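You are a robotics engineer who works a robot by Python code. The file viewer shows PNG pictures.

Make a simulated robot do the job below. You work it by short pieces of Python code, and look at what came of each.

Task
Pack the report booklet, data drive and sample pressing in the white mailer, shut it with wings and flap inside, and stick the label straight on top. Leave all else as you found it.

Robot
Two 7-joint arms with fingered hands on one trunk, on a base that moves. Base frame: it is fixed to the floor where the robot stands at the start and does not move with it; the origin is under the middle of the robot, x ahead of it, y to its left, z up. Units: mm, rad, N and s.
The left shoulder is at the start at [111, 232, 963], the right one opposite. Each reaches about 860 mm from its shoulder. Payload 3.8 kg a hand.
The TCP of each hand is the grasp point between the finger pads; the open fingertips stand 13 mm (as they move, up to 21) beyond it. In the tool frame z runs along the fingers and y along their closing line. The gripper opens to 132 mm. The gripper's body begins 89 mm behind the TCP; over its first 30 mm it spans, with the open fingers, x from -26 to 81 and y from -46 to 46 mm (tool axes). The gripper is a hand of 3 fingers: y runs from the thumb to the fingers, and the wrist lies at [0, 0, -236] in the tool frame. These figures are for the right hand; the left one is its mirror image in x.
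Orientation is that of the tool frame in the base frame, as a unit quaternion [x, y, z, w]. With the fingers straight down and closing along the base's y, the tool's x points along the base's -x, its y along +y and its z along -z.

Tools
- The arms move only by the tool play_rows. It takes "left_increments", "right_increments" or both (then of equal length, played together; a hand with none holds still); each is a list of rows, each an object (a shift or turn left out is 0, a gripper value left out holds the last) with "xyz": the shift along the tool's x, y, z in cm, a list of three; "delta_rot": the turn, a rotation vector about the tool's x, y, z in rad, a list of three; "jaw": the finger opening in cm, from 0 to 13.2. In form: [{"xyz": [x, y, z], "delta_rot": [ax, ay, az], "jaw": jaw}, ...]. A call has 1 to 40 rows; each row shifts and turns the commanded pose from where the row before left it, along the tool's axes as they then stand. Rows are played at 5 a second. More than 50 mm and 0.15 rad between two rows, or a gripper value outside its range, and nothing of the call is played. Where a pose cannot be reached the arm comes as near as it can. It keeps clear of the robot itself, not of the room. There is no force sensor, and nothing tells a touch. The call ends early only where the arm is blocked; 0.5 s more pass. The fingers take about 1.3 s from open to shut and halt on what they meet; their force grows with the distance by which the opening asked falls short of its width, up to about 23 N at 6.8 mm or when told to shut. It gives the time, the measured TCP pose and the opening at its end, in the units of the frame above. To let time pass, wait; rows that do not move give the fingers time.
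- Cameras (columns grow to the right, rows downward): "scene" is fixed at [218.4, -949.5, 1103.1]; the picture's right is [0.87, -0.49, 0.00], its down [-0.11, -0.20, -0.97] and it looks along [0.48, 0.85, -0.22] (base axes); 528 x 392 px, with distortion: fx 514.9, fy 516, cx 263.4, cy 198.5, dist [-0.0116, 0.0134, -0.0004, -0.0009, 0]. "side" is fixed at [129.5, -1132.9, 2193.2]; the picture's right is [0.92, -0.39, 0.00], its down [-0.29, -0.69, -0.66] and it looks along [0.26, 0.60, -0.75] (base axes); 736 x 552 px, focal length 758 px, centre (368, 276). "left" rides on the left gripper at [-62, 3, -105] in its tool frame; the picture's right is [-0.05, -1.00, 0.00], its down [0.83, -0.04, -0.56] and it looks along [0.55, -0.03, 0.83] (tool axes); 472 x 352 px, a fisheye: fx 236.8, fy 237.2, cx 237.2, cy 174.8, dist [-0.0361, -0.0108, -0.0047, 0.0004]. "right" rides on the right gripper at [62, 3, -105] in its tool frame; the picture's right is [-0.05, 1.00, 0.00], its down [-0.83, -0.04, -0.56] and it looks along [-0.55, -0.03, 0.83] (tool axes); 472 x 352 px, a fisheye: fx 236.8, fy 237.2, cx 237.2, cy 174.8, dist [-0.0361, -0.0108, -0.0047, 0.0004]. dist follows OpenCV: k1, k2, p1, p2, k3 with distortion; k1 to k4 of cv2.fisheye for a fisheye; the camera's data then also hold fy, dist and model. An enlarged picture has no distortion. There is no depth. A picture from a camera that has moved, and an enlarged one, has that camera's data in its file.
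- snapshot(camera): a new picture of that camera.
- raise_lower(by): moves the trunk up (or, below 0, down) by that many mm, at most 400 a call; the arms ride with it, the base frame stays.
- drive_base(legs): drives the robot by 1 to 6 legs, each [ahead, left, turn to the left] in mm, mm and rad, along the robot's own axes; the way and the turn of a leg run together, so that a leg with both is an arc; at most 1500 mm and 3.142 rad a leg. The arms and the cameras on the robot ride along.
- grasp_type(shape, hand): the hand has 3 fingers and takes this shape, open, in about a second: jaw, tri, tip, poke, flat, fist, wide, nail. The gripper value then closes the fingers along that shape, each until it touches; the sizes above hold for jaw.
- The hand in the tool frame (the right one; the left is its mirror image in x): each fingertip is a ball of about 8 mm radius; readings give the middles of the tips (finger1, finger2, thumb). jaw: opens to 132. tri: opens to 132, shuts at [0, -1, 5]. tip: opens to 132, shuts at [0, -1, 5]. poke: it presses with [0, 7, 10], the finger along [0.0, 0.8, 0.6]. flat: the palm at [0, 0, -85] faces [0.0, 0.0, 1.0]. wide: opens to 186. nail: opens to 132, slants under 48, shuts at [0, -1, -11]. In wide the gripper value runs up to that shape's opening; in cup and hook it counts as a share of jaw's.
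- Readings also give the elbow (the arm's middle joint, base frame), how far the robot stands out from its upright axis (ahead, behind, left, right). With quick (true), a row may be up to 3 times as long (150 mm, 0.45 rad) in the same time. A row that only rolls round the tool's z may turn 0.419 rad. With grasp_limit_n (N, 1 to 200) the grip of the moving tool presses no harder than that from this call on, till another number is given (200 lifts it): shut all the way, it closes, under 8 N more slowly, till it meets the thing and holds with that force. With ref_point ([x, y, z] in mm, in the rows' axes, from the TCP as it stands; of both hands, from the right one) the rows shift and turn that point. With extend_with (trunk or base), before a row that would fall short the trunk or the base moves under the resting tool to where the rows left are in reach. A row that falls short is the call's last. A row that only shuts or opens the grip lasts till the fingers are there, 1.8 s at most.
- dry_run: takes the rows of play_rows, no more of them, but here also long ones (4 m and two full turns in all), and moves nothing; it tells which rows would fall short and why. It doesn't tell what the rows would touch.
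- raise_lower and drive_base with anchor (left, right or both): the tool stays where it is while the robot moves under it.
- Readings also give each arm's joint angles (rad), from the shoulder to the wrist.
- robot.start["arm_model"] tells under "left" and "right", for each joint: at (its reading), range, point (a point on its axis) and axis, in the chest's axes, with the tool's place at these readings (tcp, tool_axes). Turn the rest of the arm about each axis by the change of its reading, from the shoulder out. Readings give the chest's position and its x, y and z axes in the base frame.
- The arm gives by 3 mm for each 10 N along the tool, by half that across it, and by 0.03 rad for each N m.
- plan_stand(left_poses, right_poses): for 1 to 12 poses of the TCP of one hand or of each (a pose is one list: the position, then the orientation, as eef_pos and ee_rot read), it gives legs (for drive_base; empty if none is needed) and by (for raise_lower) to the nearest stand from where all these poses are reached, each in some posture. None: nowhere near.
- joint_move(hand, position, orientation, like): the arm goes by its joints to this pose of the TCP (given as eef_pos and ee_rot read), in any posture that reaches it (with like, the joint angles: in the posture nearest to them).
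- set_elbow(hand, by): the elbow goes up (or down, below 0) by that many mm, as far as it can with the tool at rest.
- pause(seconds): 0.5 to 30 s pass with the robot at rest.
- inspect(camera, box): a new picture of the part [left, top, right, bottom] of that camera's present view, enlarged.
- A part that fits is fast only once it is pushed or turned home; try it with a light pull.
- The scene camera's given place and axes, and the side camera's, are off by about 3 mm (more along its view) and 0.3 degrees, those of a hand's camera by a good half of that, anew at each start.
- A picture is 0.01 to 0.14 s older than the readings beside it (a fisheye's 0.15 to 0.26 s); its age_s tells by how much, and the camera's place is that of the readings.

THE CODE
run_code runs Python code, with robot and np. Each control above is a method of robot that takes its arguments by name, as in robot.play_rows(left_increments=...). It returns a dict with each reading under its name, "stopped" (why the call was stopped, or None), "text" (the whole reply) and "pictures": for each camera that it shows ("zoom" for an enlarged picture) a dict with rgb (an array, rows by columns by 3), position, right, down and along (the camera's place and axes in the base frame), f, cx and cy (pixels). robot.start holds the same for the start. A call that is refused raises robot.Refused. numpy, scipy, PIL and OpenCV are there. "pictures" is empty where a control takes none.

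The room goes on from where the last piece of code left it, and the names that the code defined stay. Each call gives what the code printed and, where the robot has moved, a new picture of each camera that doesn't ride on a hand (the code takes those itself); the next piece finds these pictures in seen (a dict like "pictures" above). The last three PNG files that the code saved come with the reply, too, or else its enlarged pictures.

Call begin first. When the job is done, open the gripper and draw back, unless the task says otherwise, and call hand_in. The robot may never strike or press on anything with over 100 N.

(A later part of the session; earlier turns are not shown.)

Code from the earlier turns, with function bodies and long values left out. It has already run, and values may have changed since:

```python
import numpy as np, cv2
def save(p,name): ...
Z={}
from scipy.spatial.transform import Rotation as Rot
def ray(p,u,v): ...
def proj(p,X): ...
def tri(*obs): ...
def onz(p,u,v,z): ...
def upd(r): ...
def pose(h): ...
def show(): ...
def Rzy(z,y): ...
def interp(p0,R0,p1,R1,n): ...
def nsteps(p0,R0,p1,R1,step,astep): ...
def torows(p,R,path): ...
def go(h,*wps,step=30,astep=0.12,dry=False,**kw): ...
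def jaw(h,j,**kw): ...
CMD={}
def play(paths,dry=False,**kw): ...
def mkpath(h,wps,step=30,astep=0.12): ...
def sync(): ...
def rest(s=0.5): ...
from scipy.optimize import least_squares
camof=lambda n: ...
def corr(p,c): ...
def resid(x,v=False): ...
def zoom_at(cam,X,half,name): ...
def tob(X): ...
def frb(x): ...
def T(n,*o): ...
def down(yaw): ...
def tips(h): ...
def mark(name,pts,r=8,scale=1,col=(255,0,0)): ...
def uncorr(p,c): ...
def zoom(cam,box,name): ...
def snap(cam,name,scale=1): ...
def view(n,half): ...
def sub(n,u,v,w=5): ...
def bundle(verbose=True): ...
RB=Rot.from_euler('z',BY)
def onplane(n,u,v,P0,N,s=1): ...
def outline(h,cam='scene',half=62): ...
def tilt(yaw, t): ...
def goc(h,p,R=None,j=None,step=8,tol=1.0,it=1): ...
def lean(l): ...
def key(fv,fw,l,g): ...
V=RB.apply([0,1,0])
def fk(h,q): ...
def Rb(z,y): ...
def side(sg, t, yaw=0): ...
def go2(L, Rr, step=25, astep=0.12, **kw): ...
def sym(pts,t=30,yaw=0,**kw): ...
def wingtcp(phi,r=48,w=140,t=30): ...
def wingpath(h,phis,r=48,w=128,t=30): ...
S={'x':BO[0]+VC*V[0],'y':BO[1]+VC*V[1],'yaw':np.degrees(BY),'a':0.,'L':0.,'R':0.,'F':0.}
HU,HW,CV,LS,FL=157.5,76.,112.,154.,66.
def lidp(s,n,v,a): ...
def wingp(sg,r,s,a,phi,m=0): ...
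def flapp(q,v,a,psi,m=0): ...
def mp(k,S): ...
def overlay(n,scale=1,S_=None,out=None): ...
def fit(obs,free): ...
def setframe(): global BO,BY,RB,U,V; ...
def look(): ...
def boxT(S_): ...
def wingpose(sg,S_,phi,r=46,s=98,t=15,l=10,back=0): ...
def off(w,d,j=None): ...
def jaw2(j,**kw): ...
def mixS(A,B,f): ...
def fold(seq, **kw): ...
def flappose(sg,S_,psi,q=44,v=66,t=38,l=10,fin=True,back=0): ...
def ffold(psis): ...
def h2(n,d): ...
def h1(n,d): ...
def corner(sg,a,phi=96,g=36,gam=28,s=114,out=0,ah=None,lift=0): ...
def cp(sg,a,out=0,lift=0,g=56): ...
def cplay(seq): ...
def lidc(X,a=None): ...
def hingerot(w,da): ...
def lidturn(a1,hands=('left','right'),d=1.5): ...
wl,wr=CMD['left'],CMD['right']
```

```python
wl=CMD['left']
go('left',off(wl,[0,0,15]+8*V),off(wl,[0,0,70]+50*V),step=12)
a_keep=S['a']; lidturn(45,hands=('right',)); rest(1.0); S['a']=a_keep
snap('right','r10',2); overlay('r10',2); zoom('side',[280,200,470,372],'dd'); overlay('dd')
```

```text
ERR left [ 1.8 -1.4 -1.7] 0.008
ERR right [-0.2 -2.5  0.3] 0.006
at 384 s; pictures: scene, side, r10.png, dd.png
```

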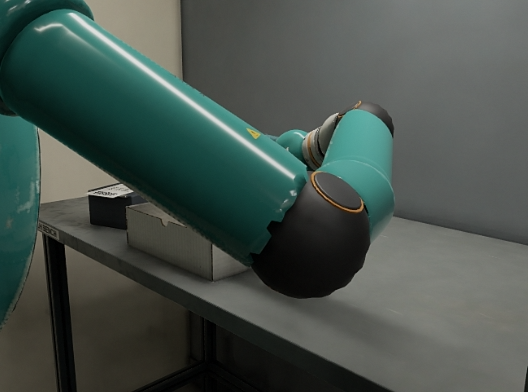

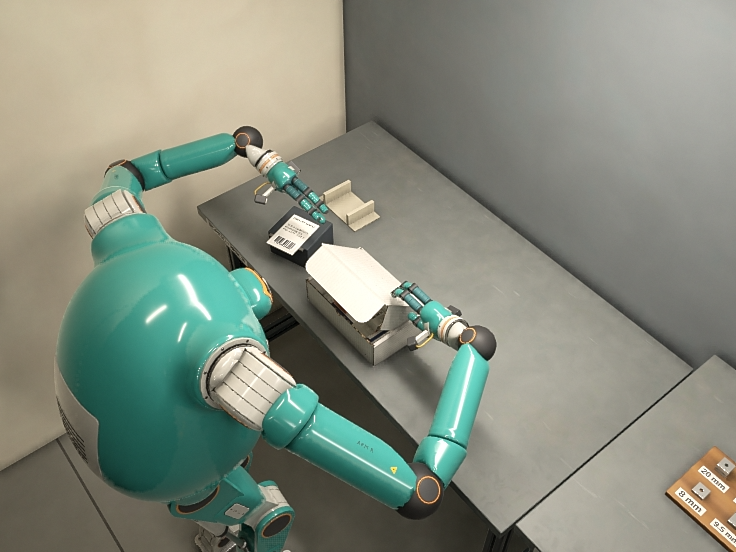

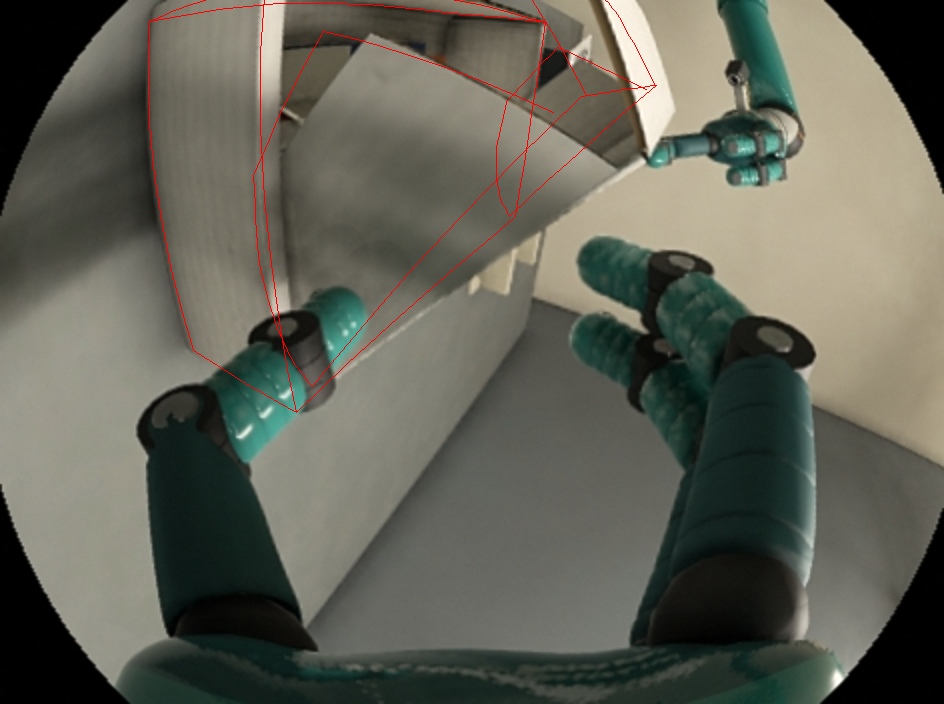

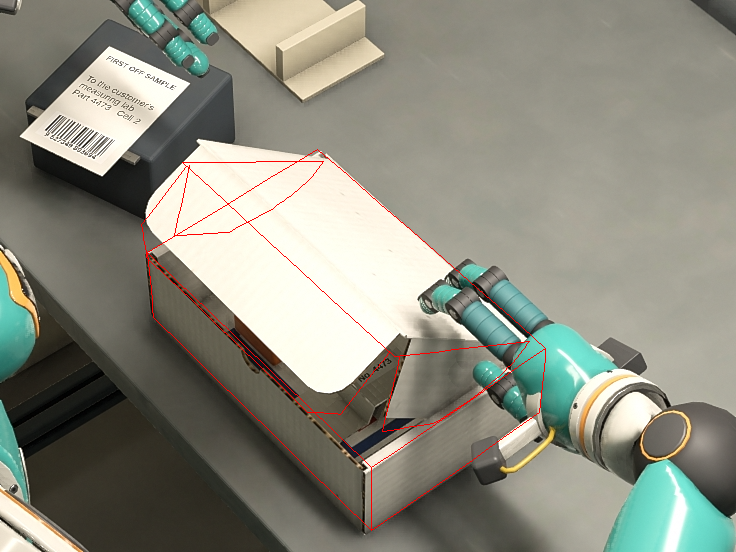

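```python
wr=CMD['right']
go('right',off(wr,[0,0,10]-30*V),(frb([60,-215,150]),side(-1,25)),step=15)
go('left',(frb([60,225,165]),side(1,30)),step=15)
upd(robot.set_elbow(hand='right',by=120)); rest(); sync(); show()
zoom_at('right',frb([40,-100,110]),95,'r13'); zoom_at('left',frb([40,100,110]),95,'l17'); zoom('side',[280,200,470,372],'dd')
```

```text
ERR right [-1.4 -3.2 -1.9] 0.005
ERR left [ 3.  -3.1 -1.8] 0.007
left [478.7  88.1 962.1] y [ 0.14 -0.48  0.87] z [ 0.26 -0.83 -0.5 ] gap 55.5 q [ 0.5   1.18 -0.22  1.8   2.16 -1.24 -1.19] elb [120.0, 308.6, 1047.4]
right [ 603.6 -331.2  947.8] y [-0.12  0.4   0.91] z [-0.26  0.87 -0.42] gap 55.7 q [ 0.91  1.42 -0.97  1.66  2.72 -1.06 -1.7 ] elb [433.9, -703.1, 1136.5]
t 389.6 base [132.0, -233.4, 0.267] trunk [-462.0, 19.0]
at 390 s; pictures: scene, side, r13.png, l17.png, dd.png
```

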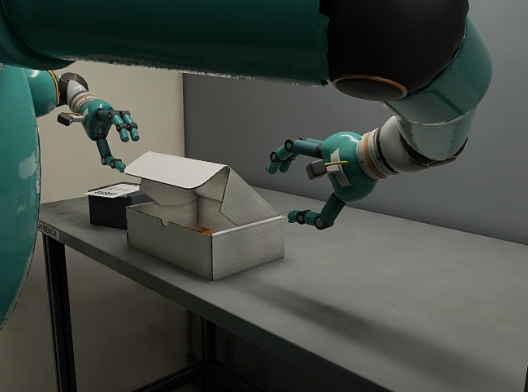

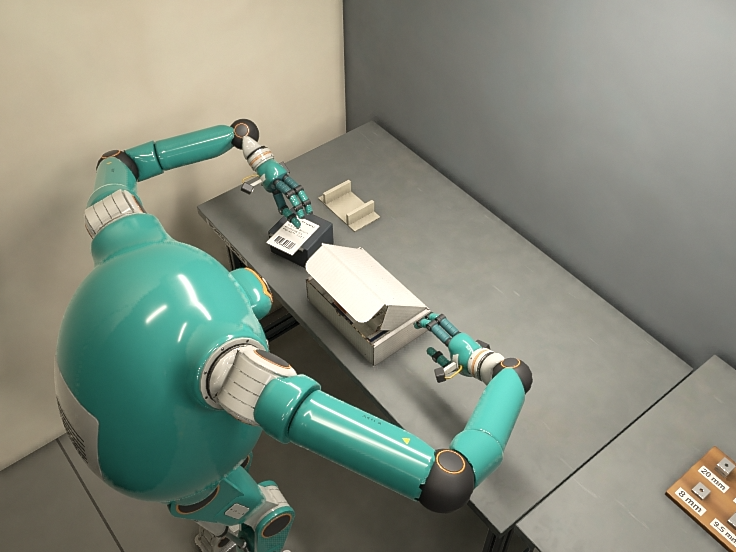

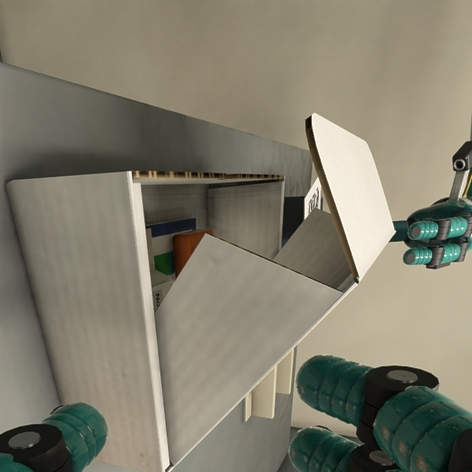

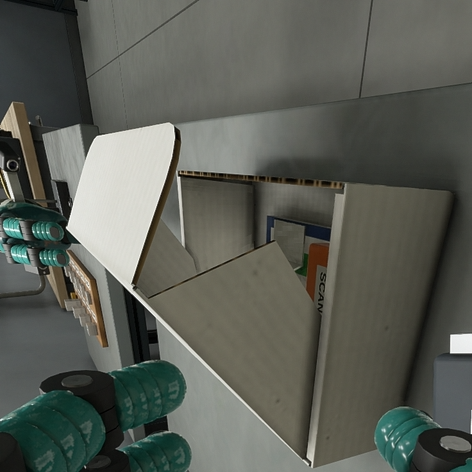

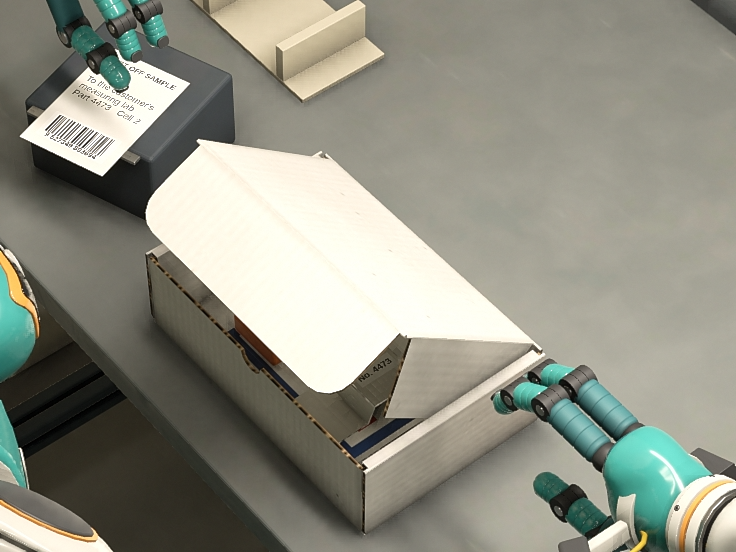

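```python
S['a']=50
fit(h1('dd',dict(bFLt=(146,254),bFRt=(364,470),bFRb=(364,532),bBRt=(544,354),lR=(408,338),lL=(199,141)))+h1('r13',dict(bFRt=(131,171),bFRb=(7,182),bFLt=(284,176),bBRt=(164,470),lR=(358,281),lL=(395,231),fR2=(311,115),fL2=(365,141)))+
 h1('l17',dict(bFLt=(346,183),bFLb=(454,192),bBLt=(311,466),bFRt=(178,171),lL=(132,287),lR=(67,229),fL2=(174,125),fR2=(96,137))),['x','y','yaw','a','F'])
setframe()
T('FRt',('r13',131,171),('dd',364,470),('l17',178,171)); T('FLt',('l17',346,183),('dd',146,254),('r13',284,176))
T('BRt',('r13',164,470),('dd',544,354)); T('BLt',('l17',311,466),('dd',319,152))
T('lR',('r13',358,281),('dd',408,338),('l17',67,229)); T('lL',('l17',132,287),('dd',199,141),('r13',395,231))
T('tipR',('r13',311,115),('l17',96,137)); T('tipL',('l17',174,125),('r13',365,141))
print(lidp(LS,0,0,S['a']),flapp(66,0,S['a'],S['F']))
print('table edge',tob([288,395,799]),tob([587,-703,799]))
overlay('r13',2); overlay('l17',2)
```

```text
{'x': 480.7, 'y': -141.9, 'yaw': 16.0, 'a': 49.4, 'L': 88.0, 'R': 88.0, 'F': 69.3} res mm [0.9 1.4 1.9 1.  3.3 3.7 2.9 2.8 1.  3.3 1.6 2.9 0.2 1.6 1.6 1.7 1.5 1.1 1.4 5.3 1.6 0.9]
FRt [ 513.9 -260.1  874.4] box [  -0.6 -122.7   75.4] res [0.9 0.7 0.5]
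FLt [446.  -23.3 874.2] box [ -0.8 123.5  75.2] res [0.1 0.  0.1]
BRt [ 666.  -219.1  875.8] box [ 156.9 -125.2   76.8] res [2.1 2.1]
BLt [599.4  20.6 875. ] box [158.8 123.6  76. ] res [0.5 0.5]
lR [ 553.2 -240.7  974.1] box [  42.6 -114.9  175.1] res [1.4 0.6 1.3]
lL [491.  -24.5 974.1] box [ 42.1 110.1 175.1] res [0.1 0.4 0.4]
tipR [ 488.8 -232.3  944. ] box [-17.2 -89.1 145. ] res [0.1 0.1]
tipL [439.3 -61.1 943.2] box [-17.6  89.1 144.2] res [0.8 0.8]
[ 40.611   0.    176.264] [-17.308   0.    144.619]
table edge [-37.747 569.177   0.   ] [ -52.083 -568.715    0.   ]
at 390 s; pictures: r13.png, l17.png
```

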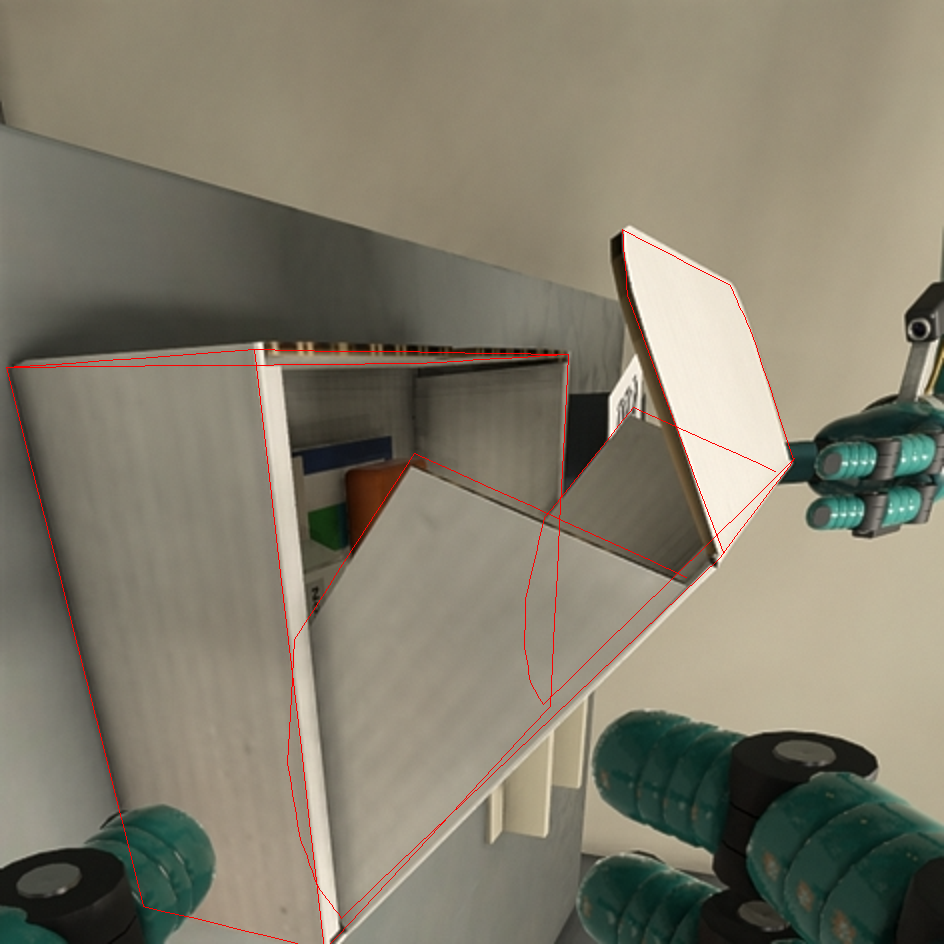

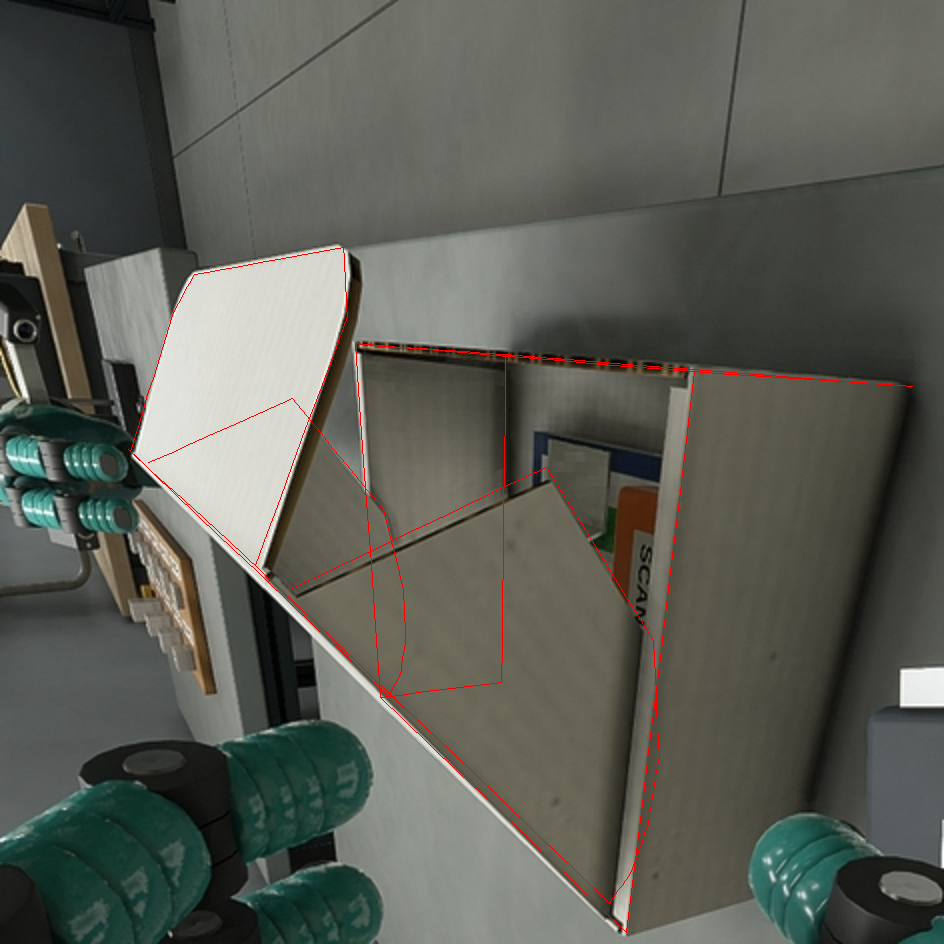

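```python
def tuck(a,psi,g=40,q=39,v=0,lift=0,swing=20):
    D=g+16
    Tb=flapp(q,v,a,psi,8.3+lift)
    ss=np.linspace(100,152,521); Fs=np.array([lidp(s,-9.5-lift-1.5,v,a) for s in ss]); i=np.argmin(abs(np.linalg.norm(Fs-Tb,axis=1)-D)); y=Fs[i]-Tb; y/=np.linalg.norm(y)
    z0=np.array([y[2],0,-y[0]]); sw=np.radians(swing); z=z0*np.cos(sw)+np.array([0,-1,0])*np.sin(sw)
    Rl=Rzy(z,y); P=Tb-Rl.apply([0,-g/2-8.3,4])
    o,Rw=boxT(S); return o+Rw.apply(P),Rw*Rl,g
for a,psi in [(49.4,69),(52,90),(54,107),(70,107)]:
    p,R,_=tuck(a,psi); print(a,psi,tob(p).round(0),[lidc(p+R.apply(t),a).round(1) for t in([12,27.5,5],[-12,27.5,5],[0,-28.5,4])],tob(p+R.apply([0,0,-236])).round(0))
def backstop(du=0,w=52,v=0):
    Rl=Rzy([-np.sin(np.radians(8)),np.sin(np.radians(30)),-np.cos(np.radians(30))],[0,1,0])
    P=np.array([168+du,v,w])-Rl.apply([12,10,5]); o,Rw=boxT(S); return o+Rw.apply(P),Rw*Rl,6
a0=S['a']
r1=go('right',(frb([150,-190,190]),backstop()[1]),backstop(30,150),backstop(15),backstop(),dry=True)
r2=go('left',off(tuck(a0,69),[0,0,70]),tuck(a0,69),tuck(52,90),tuck(54,107),tuck(70,107),dry=True)
if r1['text'].startswith('every') and r2['text'].startswith('every'):
    go('right',(frb([150,-200,190]),backstop()[1],6),backstop(30,150),backstop(15),step=20)
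    go('left',(frb([50,170,250]),None,40),off(tuck(a0,69),[0,0,70],40),step=20); rest()
    w=backstop(1); print(goc('right',w[0],step=4),np.round([tob(t) for t in tips('right')],1))
    show(); snap('left','l16',2); overlay('l16',2); snap('right','r10',2); overlay('r10',2)
```

```text
49.4 69 [ 29.   1. 174.] [array([137.7,  -7.7,  10.9]), array([144.2, -12.7, -11.6]), array([175.8,  33.6,   0. ])] [-16.  82. 391.]
52 90 [ 30.   1. 161.] [array([132.7,  -8.6,  10.9]), array([140. , -12.3, -11.6]), array([162.4,  39.2,  -0. ])] [-65.  82. 361.]
54 107 [ 35.   1. 149.] [array([122.3,  -8.7,  10.9]), array([129.8, -12.2, -11.6]), array([150.6,  39.9,   0. ])] [-72.  82. 343.]
70 107 [ 20.   1. 113.] [array([122.3,  -8.7,  10.9]), array([129.8, -12.2, -11.6]), array([150.6,  39.9,   0. ])] [-137.   82.  270.]
every row is in reach
right fingertips at the last pose, as now bent (base frame): [[637.0, -74.0, 864.0], [660.0, -67.0, 860.0], [661.0, -133.0, 827.0]]
every row is in reach
left fingertips at the last pose, as now bent (base frame): [[526.0, -140.0, 935.0], [525.0, -116.0, 929.0], [475.0, -142.0, 882.0]]
ERR left [-1.2  2.3 -2. ] 0.009
[ 0.494 -1.075  0.605] [[169.1  -0.1  53.1]
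 [193.    0.1  49. ]
 [179.5 -21.3  40.5]]
left [ 507.7 -130.4 1041.6] y [0.94 0.27 0.2 ] z [ 0.27 -0.27 -0.92] gap 38.4 q [ 1.58  0.82 -0.9   2.14  1.48 -1.52  1.61] elb [363.1, 209.7, 1173.1]
right [ 658.1 -104.   849.1] y [-0.17  0.86  0.48] z [-0.27  0.43 -0.86] gap 6.1 q [ 1.48  0.62 -1.31  1.09  1.97 -1.16 -0.92] elb [550.9, -440.8, 1110.6]
t 401.8 base [132.0, -233.4, 0.267] trunk [-462.0, 19.0]
at 402 s; pictures: scene, side, l16.png, r10.png
```

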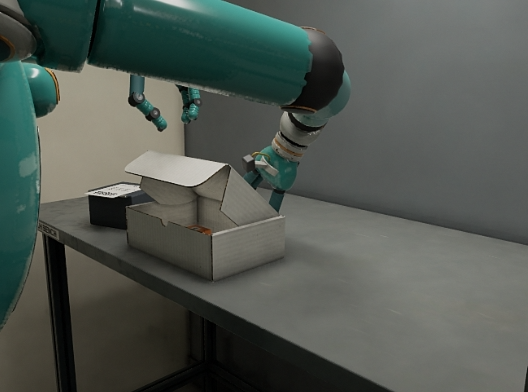

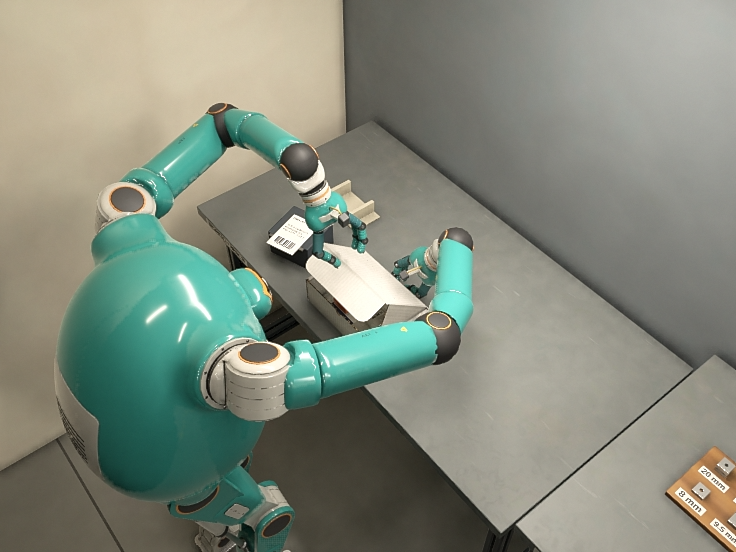

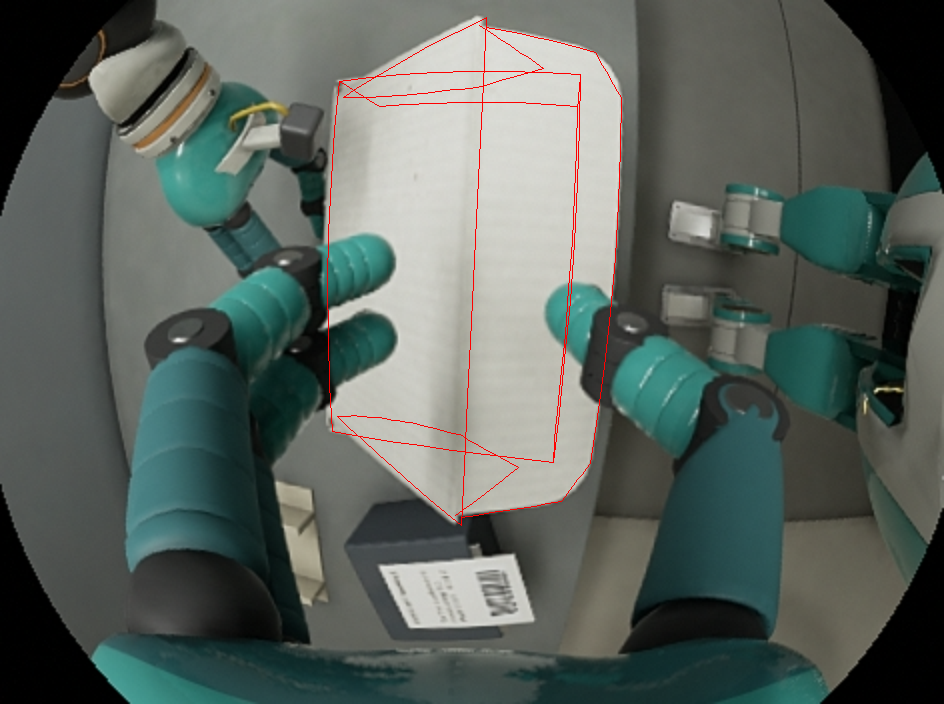

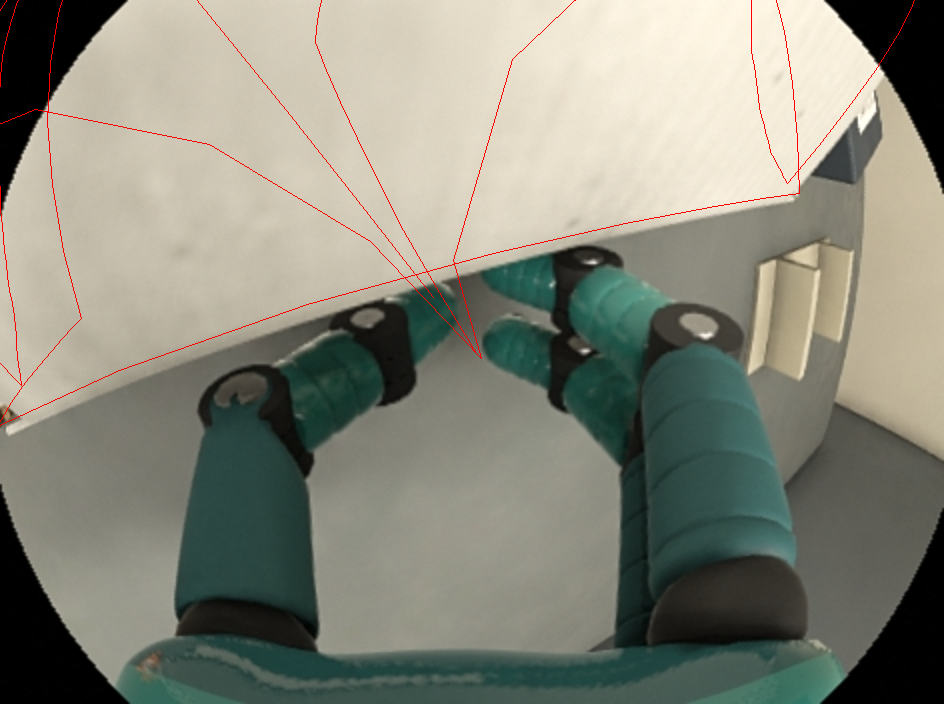

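```python
go('left',tuck(a0,69,lift=4),step=10); rest()
eL=pose('left')[0]-CMD['left'][0]; print(eL)
def tplay(seq): 
    r=play({'left':[off(tuck(a,p),-eL*0.7) for a,p in seq]}); S['a'],S['F']=seq[-1]; rest(); return r
tplay([(a0,69)]+[(np.interp(p,[69,107],[a0,53]),p) for p in np.arange(71,108,2.0)])
print(np.round([tob(t) for t in tips('left')],1),np.round([tob(t) for t in tips('right')],1))
snap('left','l16',2); overlay('l16',2); zoom('scene',[105,140,305,290],'ss'); overlay('ss',2); zoom('side',[280,200,470,372],'dd'); overlay('dd')
```

```text
ERR left [-1.8 -0.6 -2.2] 0.011
[-1.782 -0.533 -2.161]
ERR left [-2.8 -0.5 -2. ] 0.009
[[ 59.6 -11.  161.9]
 [ 63.8  10.8 155.9]
 [ 11.3   0.4 133.3]] [[168.9  -0.1  53.3]
 [192.8   0.1  49.2]
 [179.2 -21.4  40.7]]
at 409 s; pictures: scene, side, l16.png, ss.png, dd.png
```

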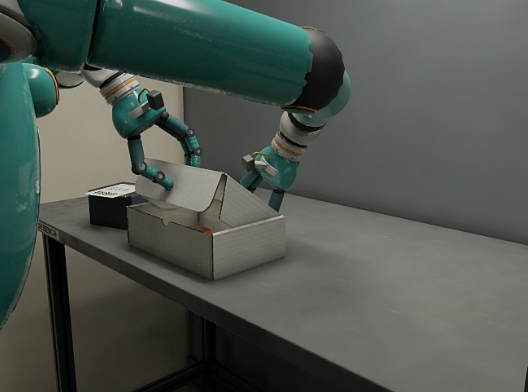

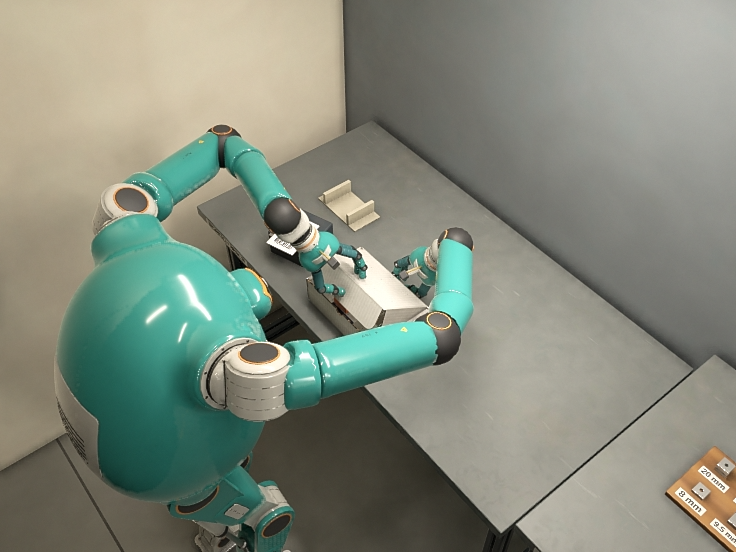

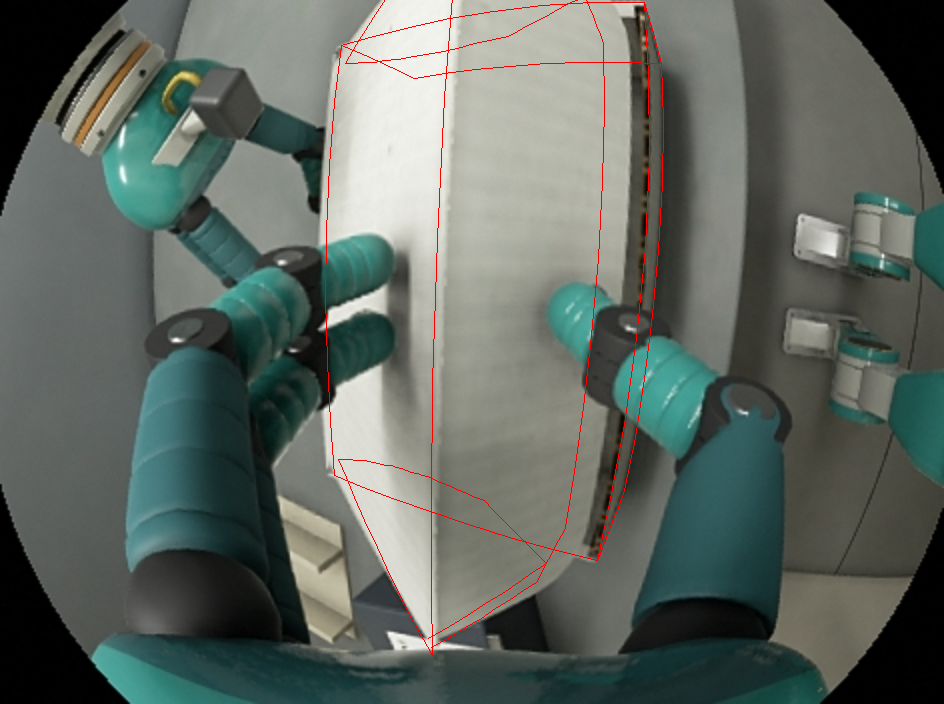

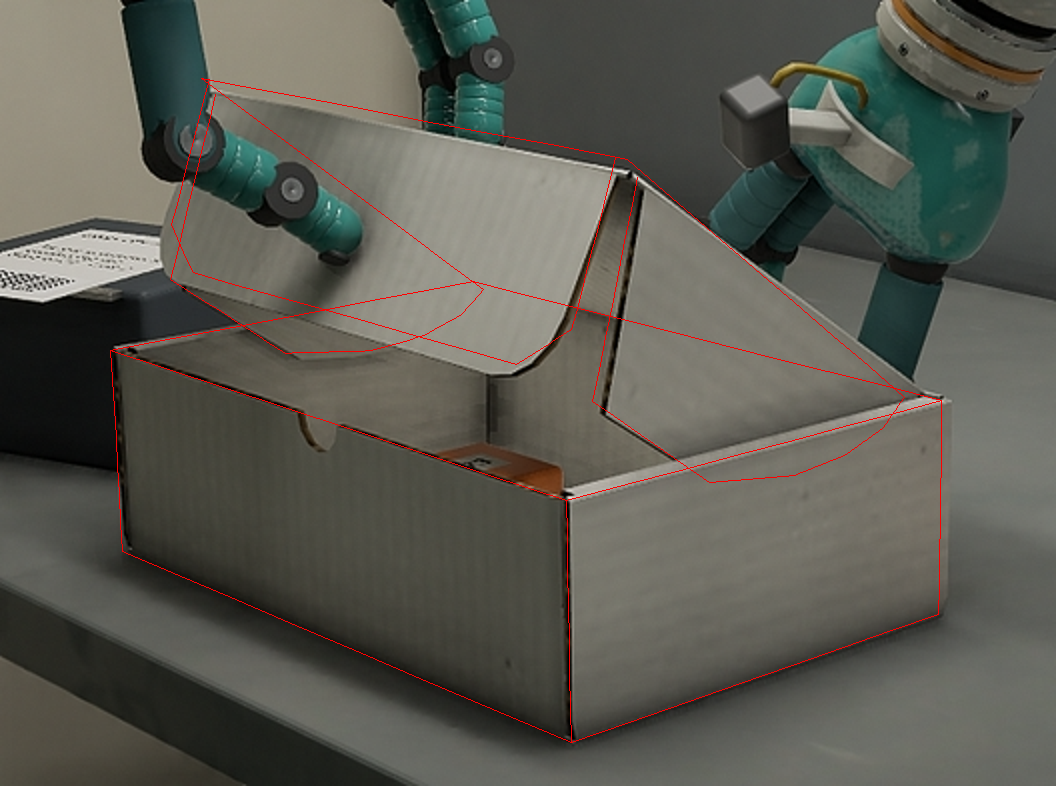

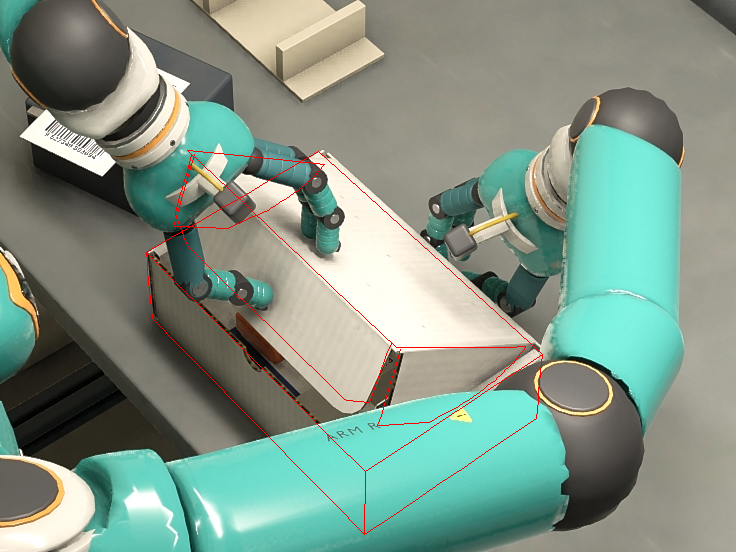

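```python
fit(h2('ss',dict(bFLt=(114,348),bFRt=(568,497),bFRb=(571,741),bBRt=(951,401),bBRb=(949,616),lR=(630,174),lL=(210,91),fR2=(497,376)))+h2('l16',dict(bFRt=(643,3),bFLt=(595,558)))+h1('dd',dict(bFLt=(147,253),lR=(399,350),fR2=(340,412))),['x','y','yaw','a','F'])
setframe()
def linefit(obs):
    # line parallel to V through (u,w): obs (name,u,v,scale)
    def res(x):
        out=[]
        for n,u,v,s in obs:
            o,d=ray(Z[n],(u+.5)/s-.5,(v+.5)/s-.5); N=np.cross(d,V); N/=np.linalg.norm(N); out.append((frb([x[0],0,x[1]])-o)@N)
        return out
    s=least_squares(res,[10,100]); return s.x.round(1),np.round(res(s.x),1)
tip,e=linefit([('l16',629,100,2),('l16',622,290,2),('l16',604,470,2),('ss',490,375,2),('ss',340,331,2),('ss',200,290,2),('dd',300,381,1)]); print('tip',tip,e,np.hypot(tip[0]-HU,tip[1]-HW))
print('crease',linefit([('l16',452,100,2),('l16',443,400,2),('ss',560,163,2),('ss',300,108,2)]))
print('wall',linefit([('l16',646,100,2),('l16',637,290,2),('l16',612,490,2),('ss',500,476,2),('ss',200,373,2)]))
print('back',linefit([('l16',322,200,2),('l16',334,60,2),('ss',951,400,2)]))
```

```text
{'x': 482.3, 'y': -142.9, 'yaw': 15.8, 'a': 54.7, 'L': 88.0, 'R': 88.0, 'F': 100.3} res mm [1.4 1.6 1.6 1.  1.4 1.2 3.  1.4 1.3 0.4 1.5 3.5 3.2]
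tip [  1.2 104.8] [-1.7 -1.2  1.  -0.2 -0.3 -0.3  2.4] 158.93121153505376
crease (array([ 33.5, 164.3]), array([-0.5,  0.5,  0.6, -0.6]))
wall (array([-0.1, 76.1]), array([-0.5, -0.7,  1.2,  0.6, -0.6]))
back (array([163.4,  74. ]), array([ 0.1, -0.1,  0. ]))
at 409 s; pictures: none, as the robot has not moved
```

```python
Tb=tips('left')[2]; C=frb([34,0,163.5]); Rr=Rot.from_rotvec(-V*np.radians(8.5)); d=C+Rr.apply(Tb-C)-Tb; print(RB.inv().apply(d))
# move the thumb by d, keeping the lid finger at its height over the lid
Fb=tips('left')[1]; p0,R0=CMD['left']; en=RB.apply(lidp(0,1,0,S['a'])-lidp(0,0,0,S['a']))
best=min(np.arange(-10,10,0.1),key=lambda t:abs((Tb+d+Rot.from_rotvec(-V*np.radians(t)).apply(Fb-Tb)-Fb)@en)); print(best)
Rr=Rot.from_rotvec(-V*np.radians(best))
go('left',(Tb+d+Rr.apply(p0-Tb),Rr*R0),step=1.5); rest()
S['F']+=8
lidturn(61,hands=('left',),d=1.0)
print(np.round([tob(t) for t in tips('left')],1))
snap('left','l16',2); overlay('l16',2); zoom('scene',[105,150,305,290],'ss'); overlay('ss',2,out='ss'); zoom('scene',[165,185,245,250],'s9')
```

```text
[ 4.728  0.    -3.203]
-0.20000000000003482
ERR left [-4.1  0.1 -0.1] 0.009
ERR left [-4.4 -0.5 -1.4] 0.006
[[ 55.   -8.1 148.9]
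 [ 60.8  14.1 142.8]
 [  9.    3.2 115.5]]
at 413 s; pictures: scene, side, l16.png, ss.png, s9.png
```

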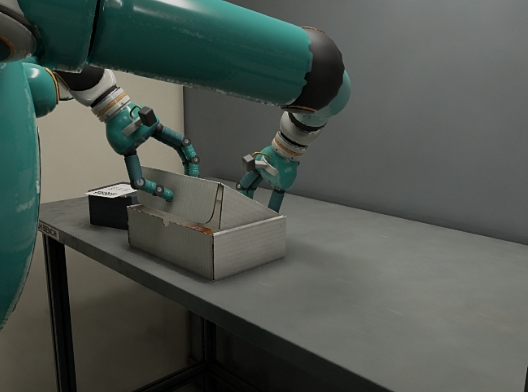

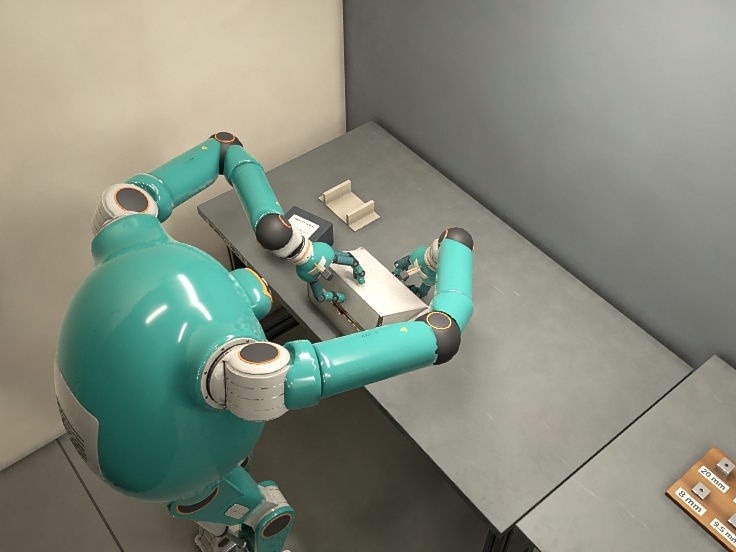

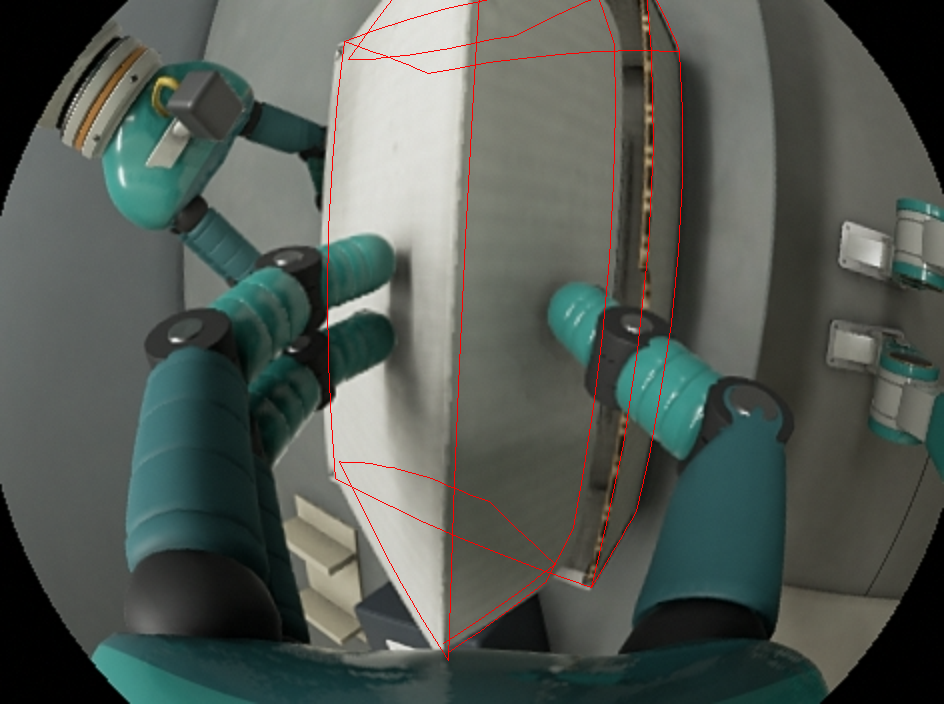

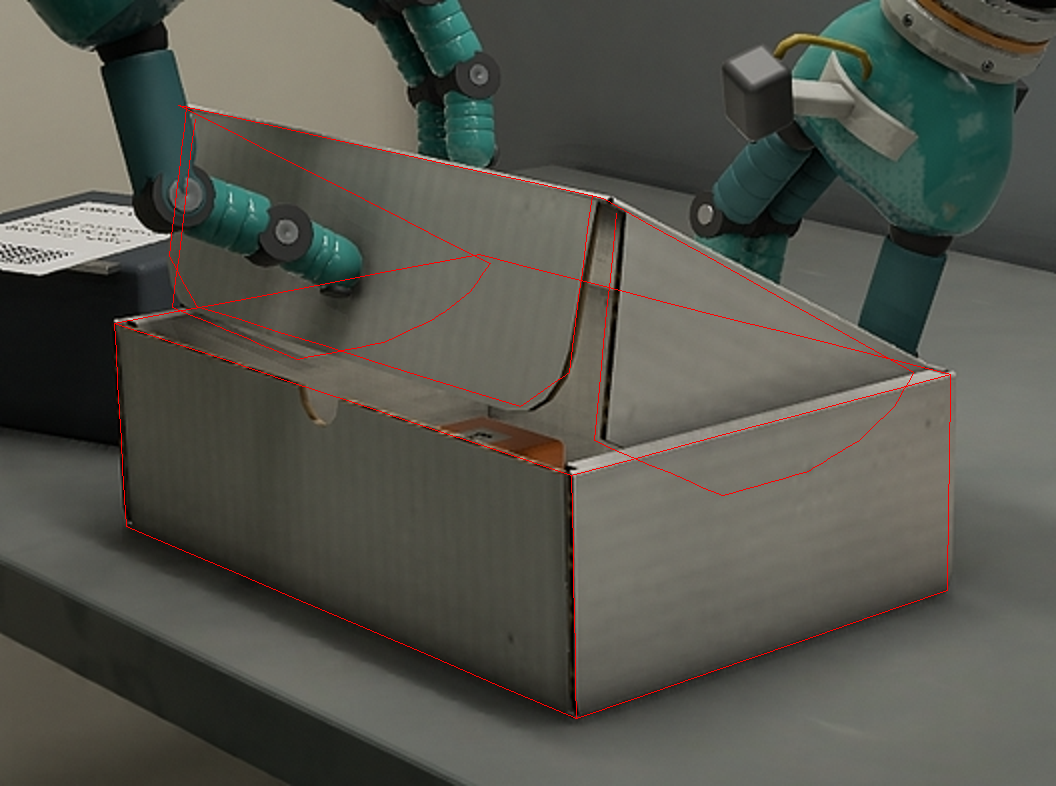

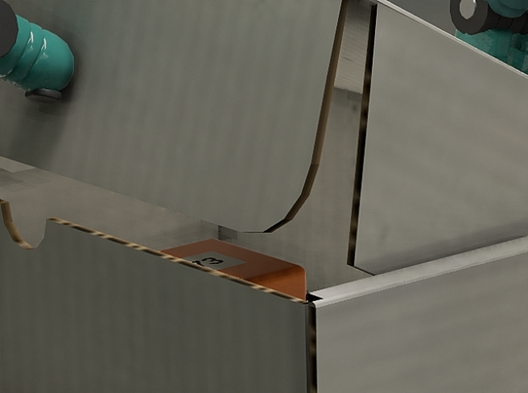

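```python
tip,e=linefit([('l16',622,100,2),('l16',619,200,2),('l16',592,450,2),('ss',500,407,2),('ss',340,357,2),('s9',240,232,1),('s9',100,189,1)]); print('tip',tip,e,np.hypot(tip[0]-HU,tip[1]-HW))
print('wall',linefit([('l16',651,100,2),('l16',647,230,2),('l16',613,490,2),('ss',500,448,2),('ss',200,348,2)]))
if np.hypot(tip[0]-HU,tip[1]-HW)<153.5:
    lidturn(71,hands=('left',),d=1.0)
    print(np.round([tob(t) for t in tips('left')],1))
    snap('left','l16',2); zoom('scene',[105,150,305,290],'ss'); overlay('ss',2,out='ss')
```

```text
tip [ 8.9 84.3] [ 0.2  0.  -0.2 -0.3 -0.2  0.1  0.4] 148.8316162648246
wall (array([ 0.5, 75.9]), array([-0. , -0.2,  0.2,  0.1, -0.1]))
ERR left [-5.3  0.9  0.6] 0.007
[[ 41.1  -7.3 131.8]
 [ 47.4  14.9 127.1]
 [  2.2   4.2  91.3]]
at 416 s; pictures: scene, side, l16.png, ss.png
```

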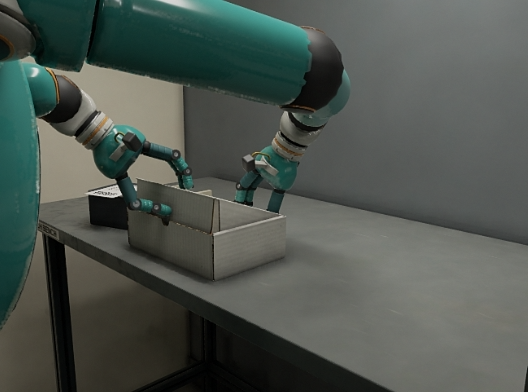

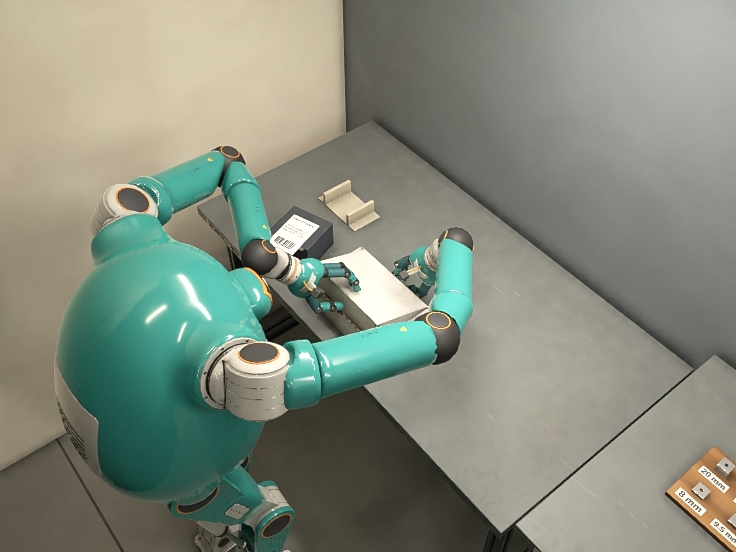

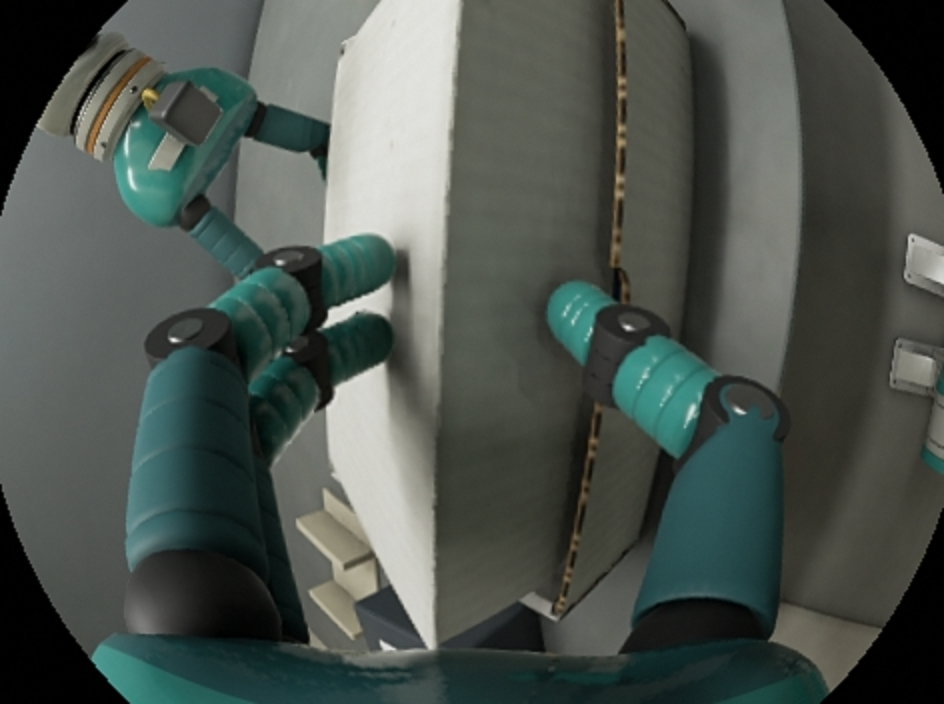

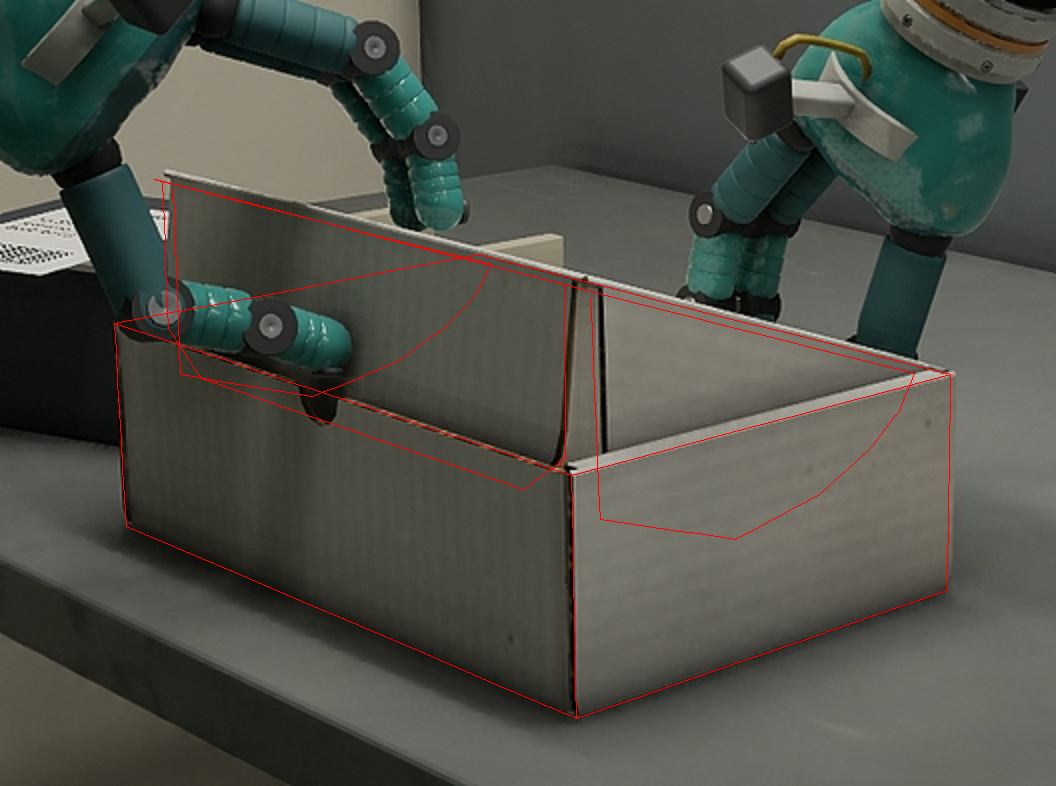

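```python
def press(F,tiltdeg,g,swing=0):
    t=np.radians(tiltdeg); sw=np.radians(swing); z0=np.array([np.cos(t),0,-np.sin(t)]); y=np.array([np.sin(t),0,np.cos(t)])
    Rl=Rzy(z0*np.cos(sw)+np.array([0,-1,0])*np.sin(sw),y); o,Rw=boxT(S)
    return o+Rw.apply(np.array(F)-Rl.apply([0,g/2+7.5,5.3])),Rw*Rl,g
p0,R0=CMD['left']; F0=tob(p0+R0.apply([0,27.5,5.3])); yv=RB.inv().apply(R0.apply([0,1,0])); t0=np.degrees(np.arctan2(yv[0],yv[2])); print(F0,t0,lidc(frb(F0),70))
eL=pose('left')[0]-p0; eb=RB.inv().apply(eL); print(eb)
F1=lidp(lidc(frb(F0+eb),70)[0]+3,-9.5,2,70)-eb*[0.6,1,1]
path=[]
for f in np.linspace(0,1,11)[1:]:
    path.append(press(F0+(F1-F0)*f,t0+(60-t0)*min(1,1.3*f),40 if f<0.45 else(48 if f<0.65 else 58),20*(1-f)))
play({'left':path}); rest(); print(np.round([tob(t) for t in tips('left')],1))
s1=lidc(np.mean(tips('left')[:2],0),70)[0]; eb=RB.inv().apply(pose('left')[0]-CMD['left'][0]); print(s1,eb)
zoom('scene',[105,150,305,290],'s9')
play({'left':[press(lidp(s1,-9.5,2,a)-eb,60,58) for a in np.arange(70.5,86.6,1)]}); rest(); S['a']=86.5; S['F']=94
print(np.round([tob(t) for t in tips('left')],1))
snap('left','l16',2); zoom('scene',[105,150,305,290],'ss'); overlay('ss',2,out='ss')
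```

```text
[ 48.693   1.173 129.596] 45.93508520764066 [120.576 -13.15    1.173]
[-4.869  2.284  0.252]
ERR left [-2.6  0.7 -0.1] 0.008
[[ 41.5 -10.7 128.5]
 [ 42.   12.6 129.6]
 [-24.5   1.   92.8]]
126.89786021945548 [-2.365  1.325 -0.175]
ERR left [-3.7  0.8  0.1] 0.005
[[ 30.1 -10.3  93.4]
 [ 31.1  14.2  93.1]
 [-34.8   2.4  57.3]]
at 423 s; pictures: scene, side, s9.png, l16.png, ss.png
```

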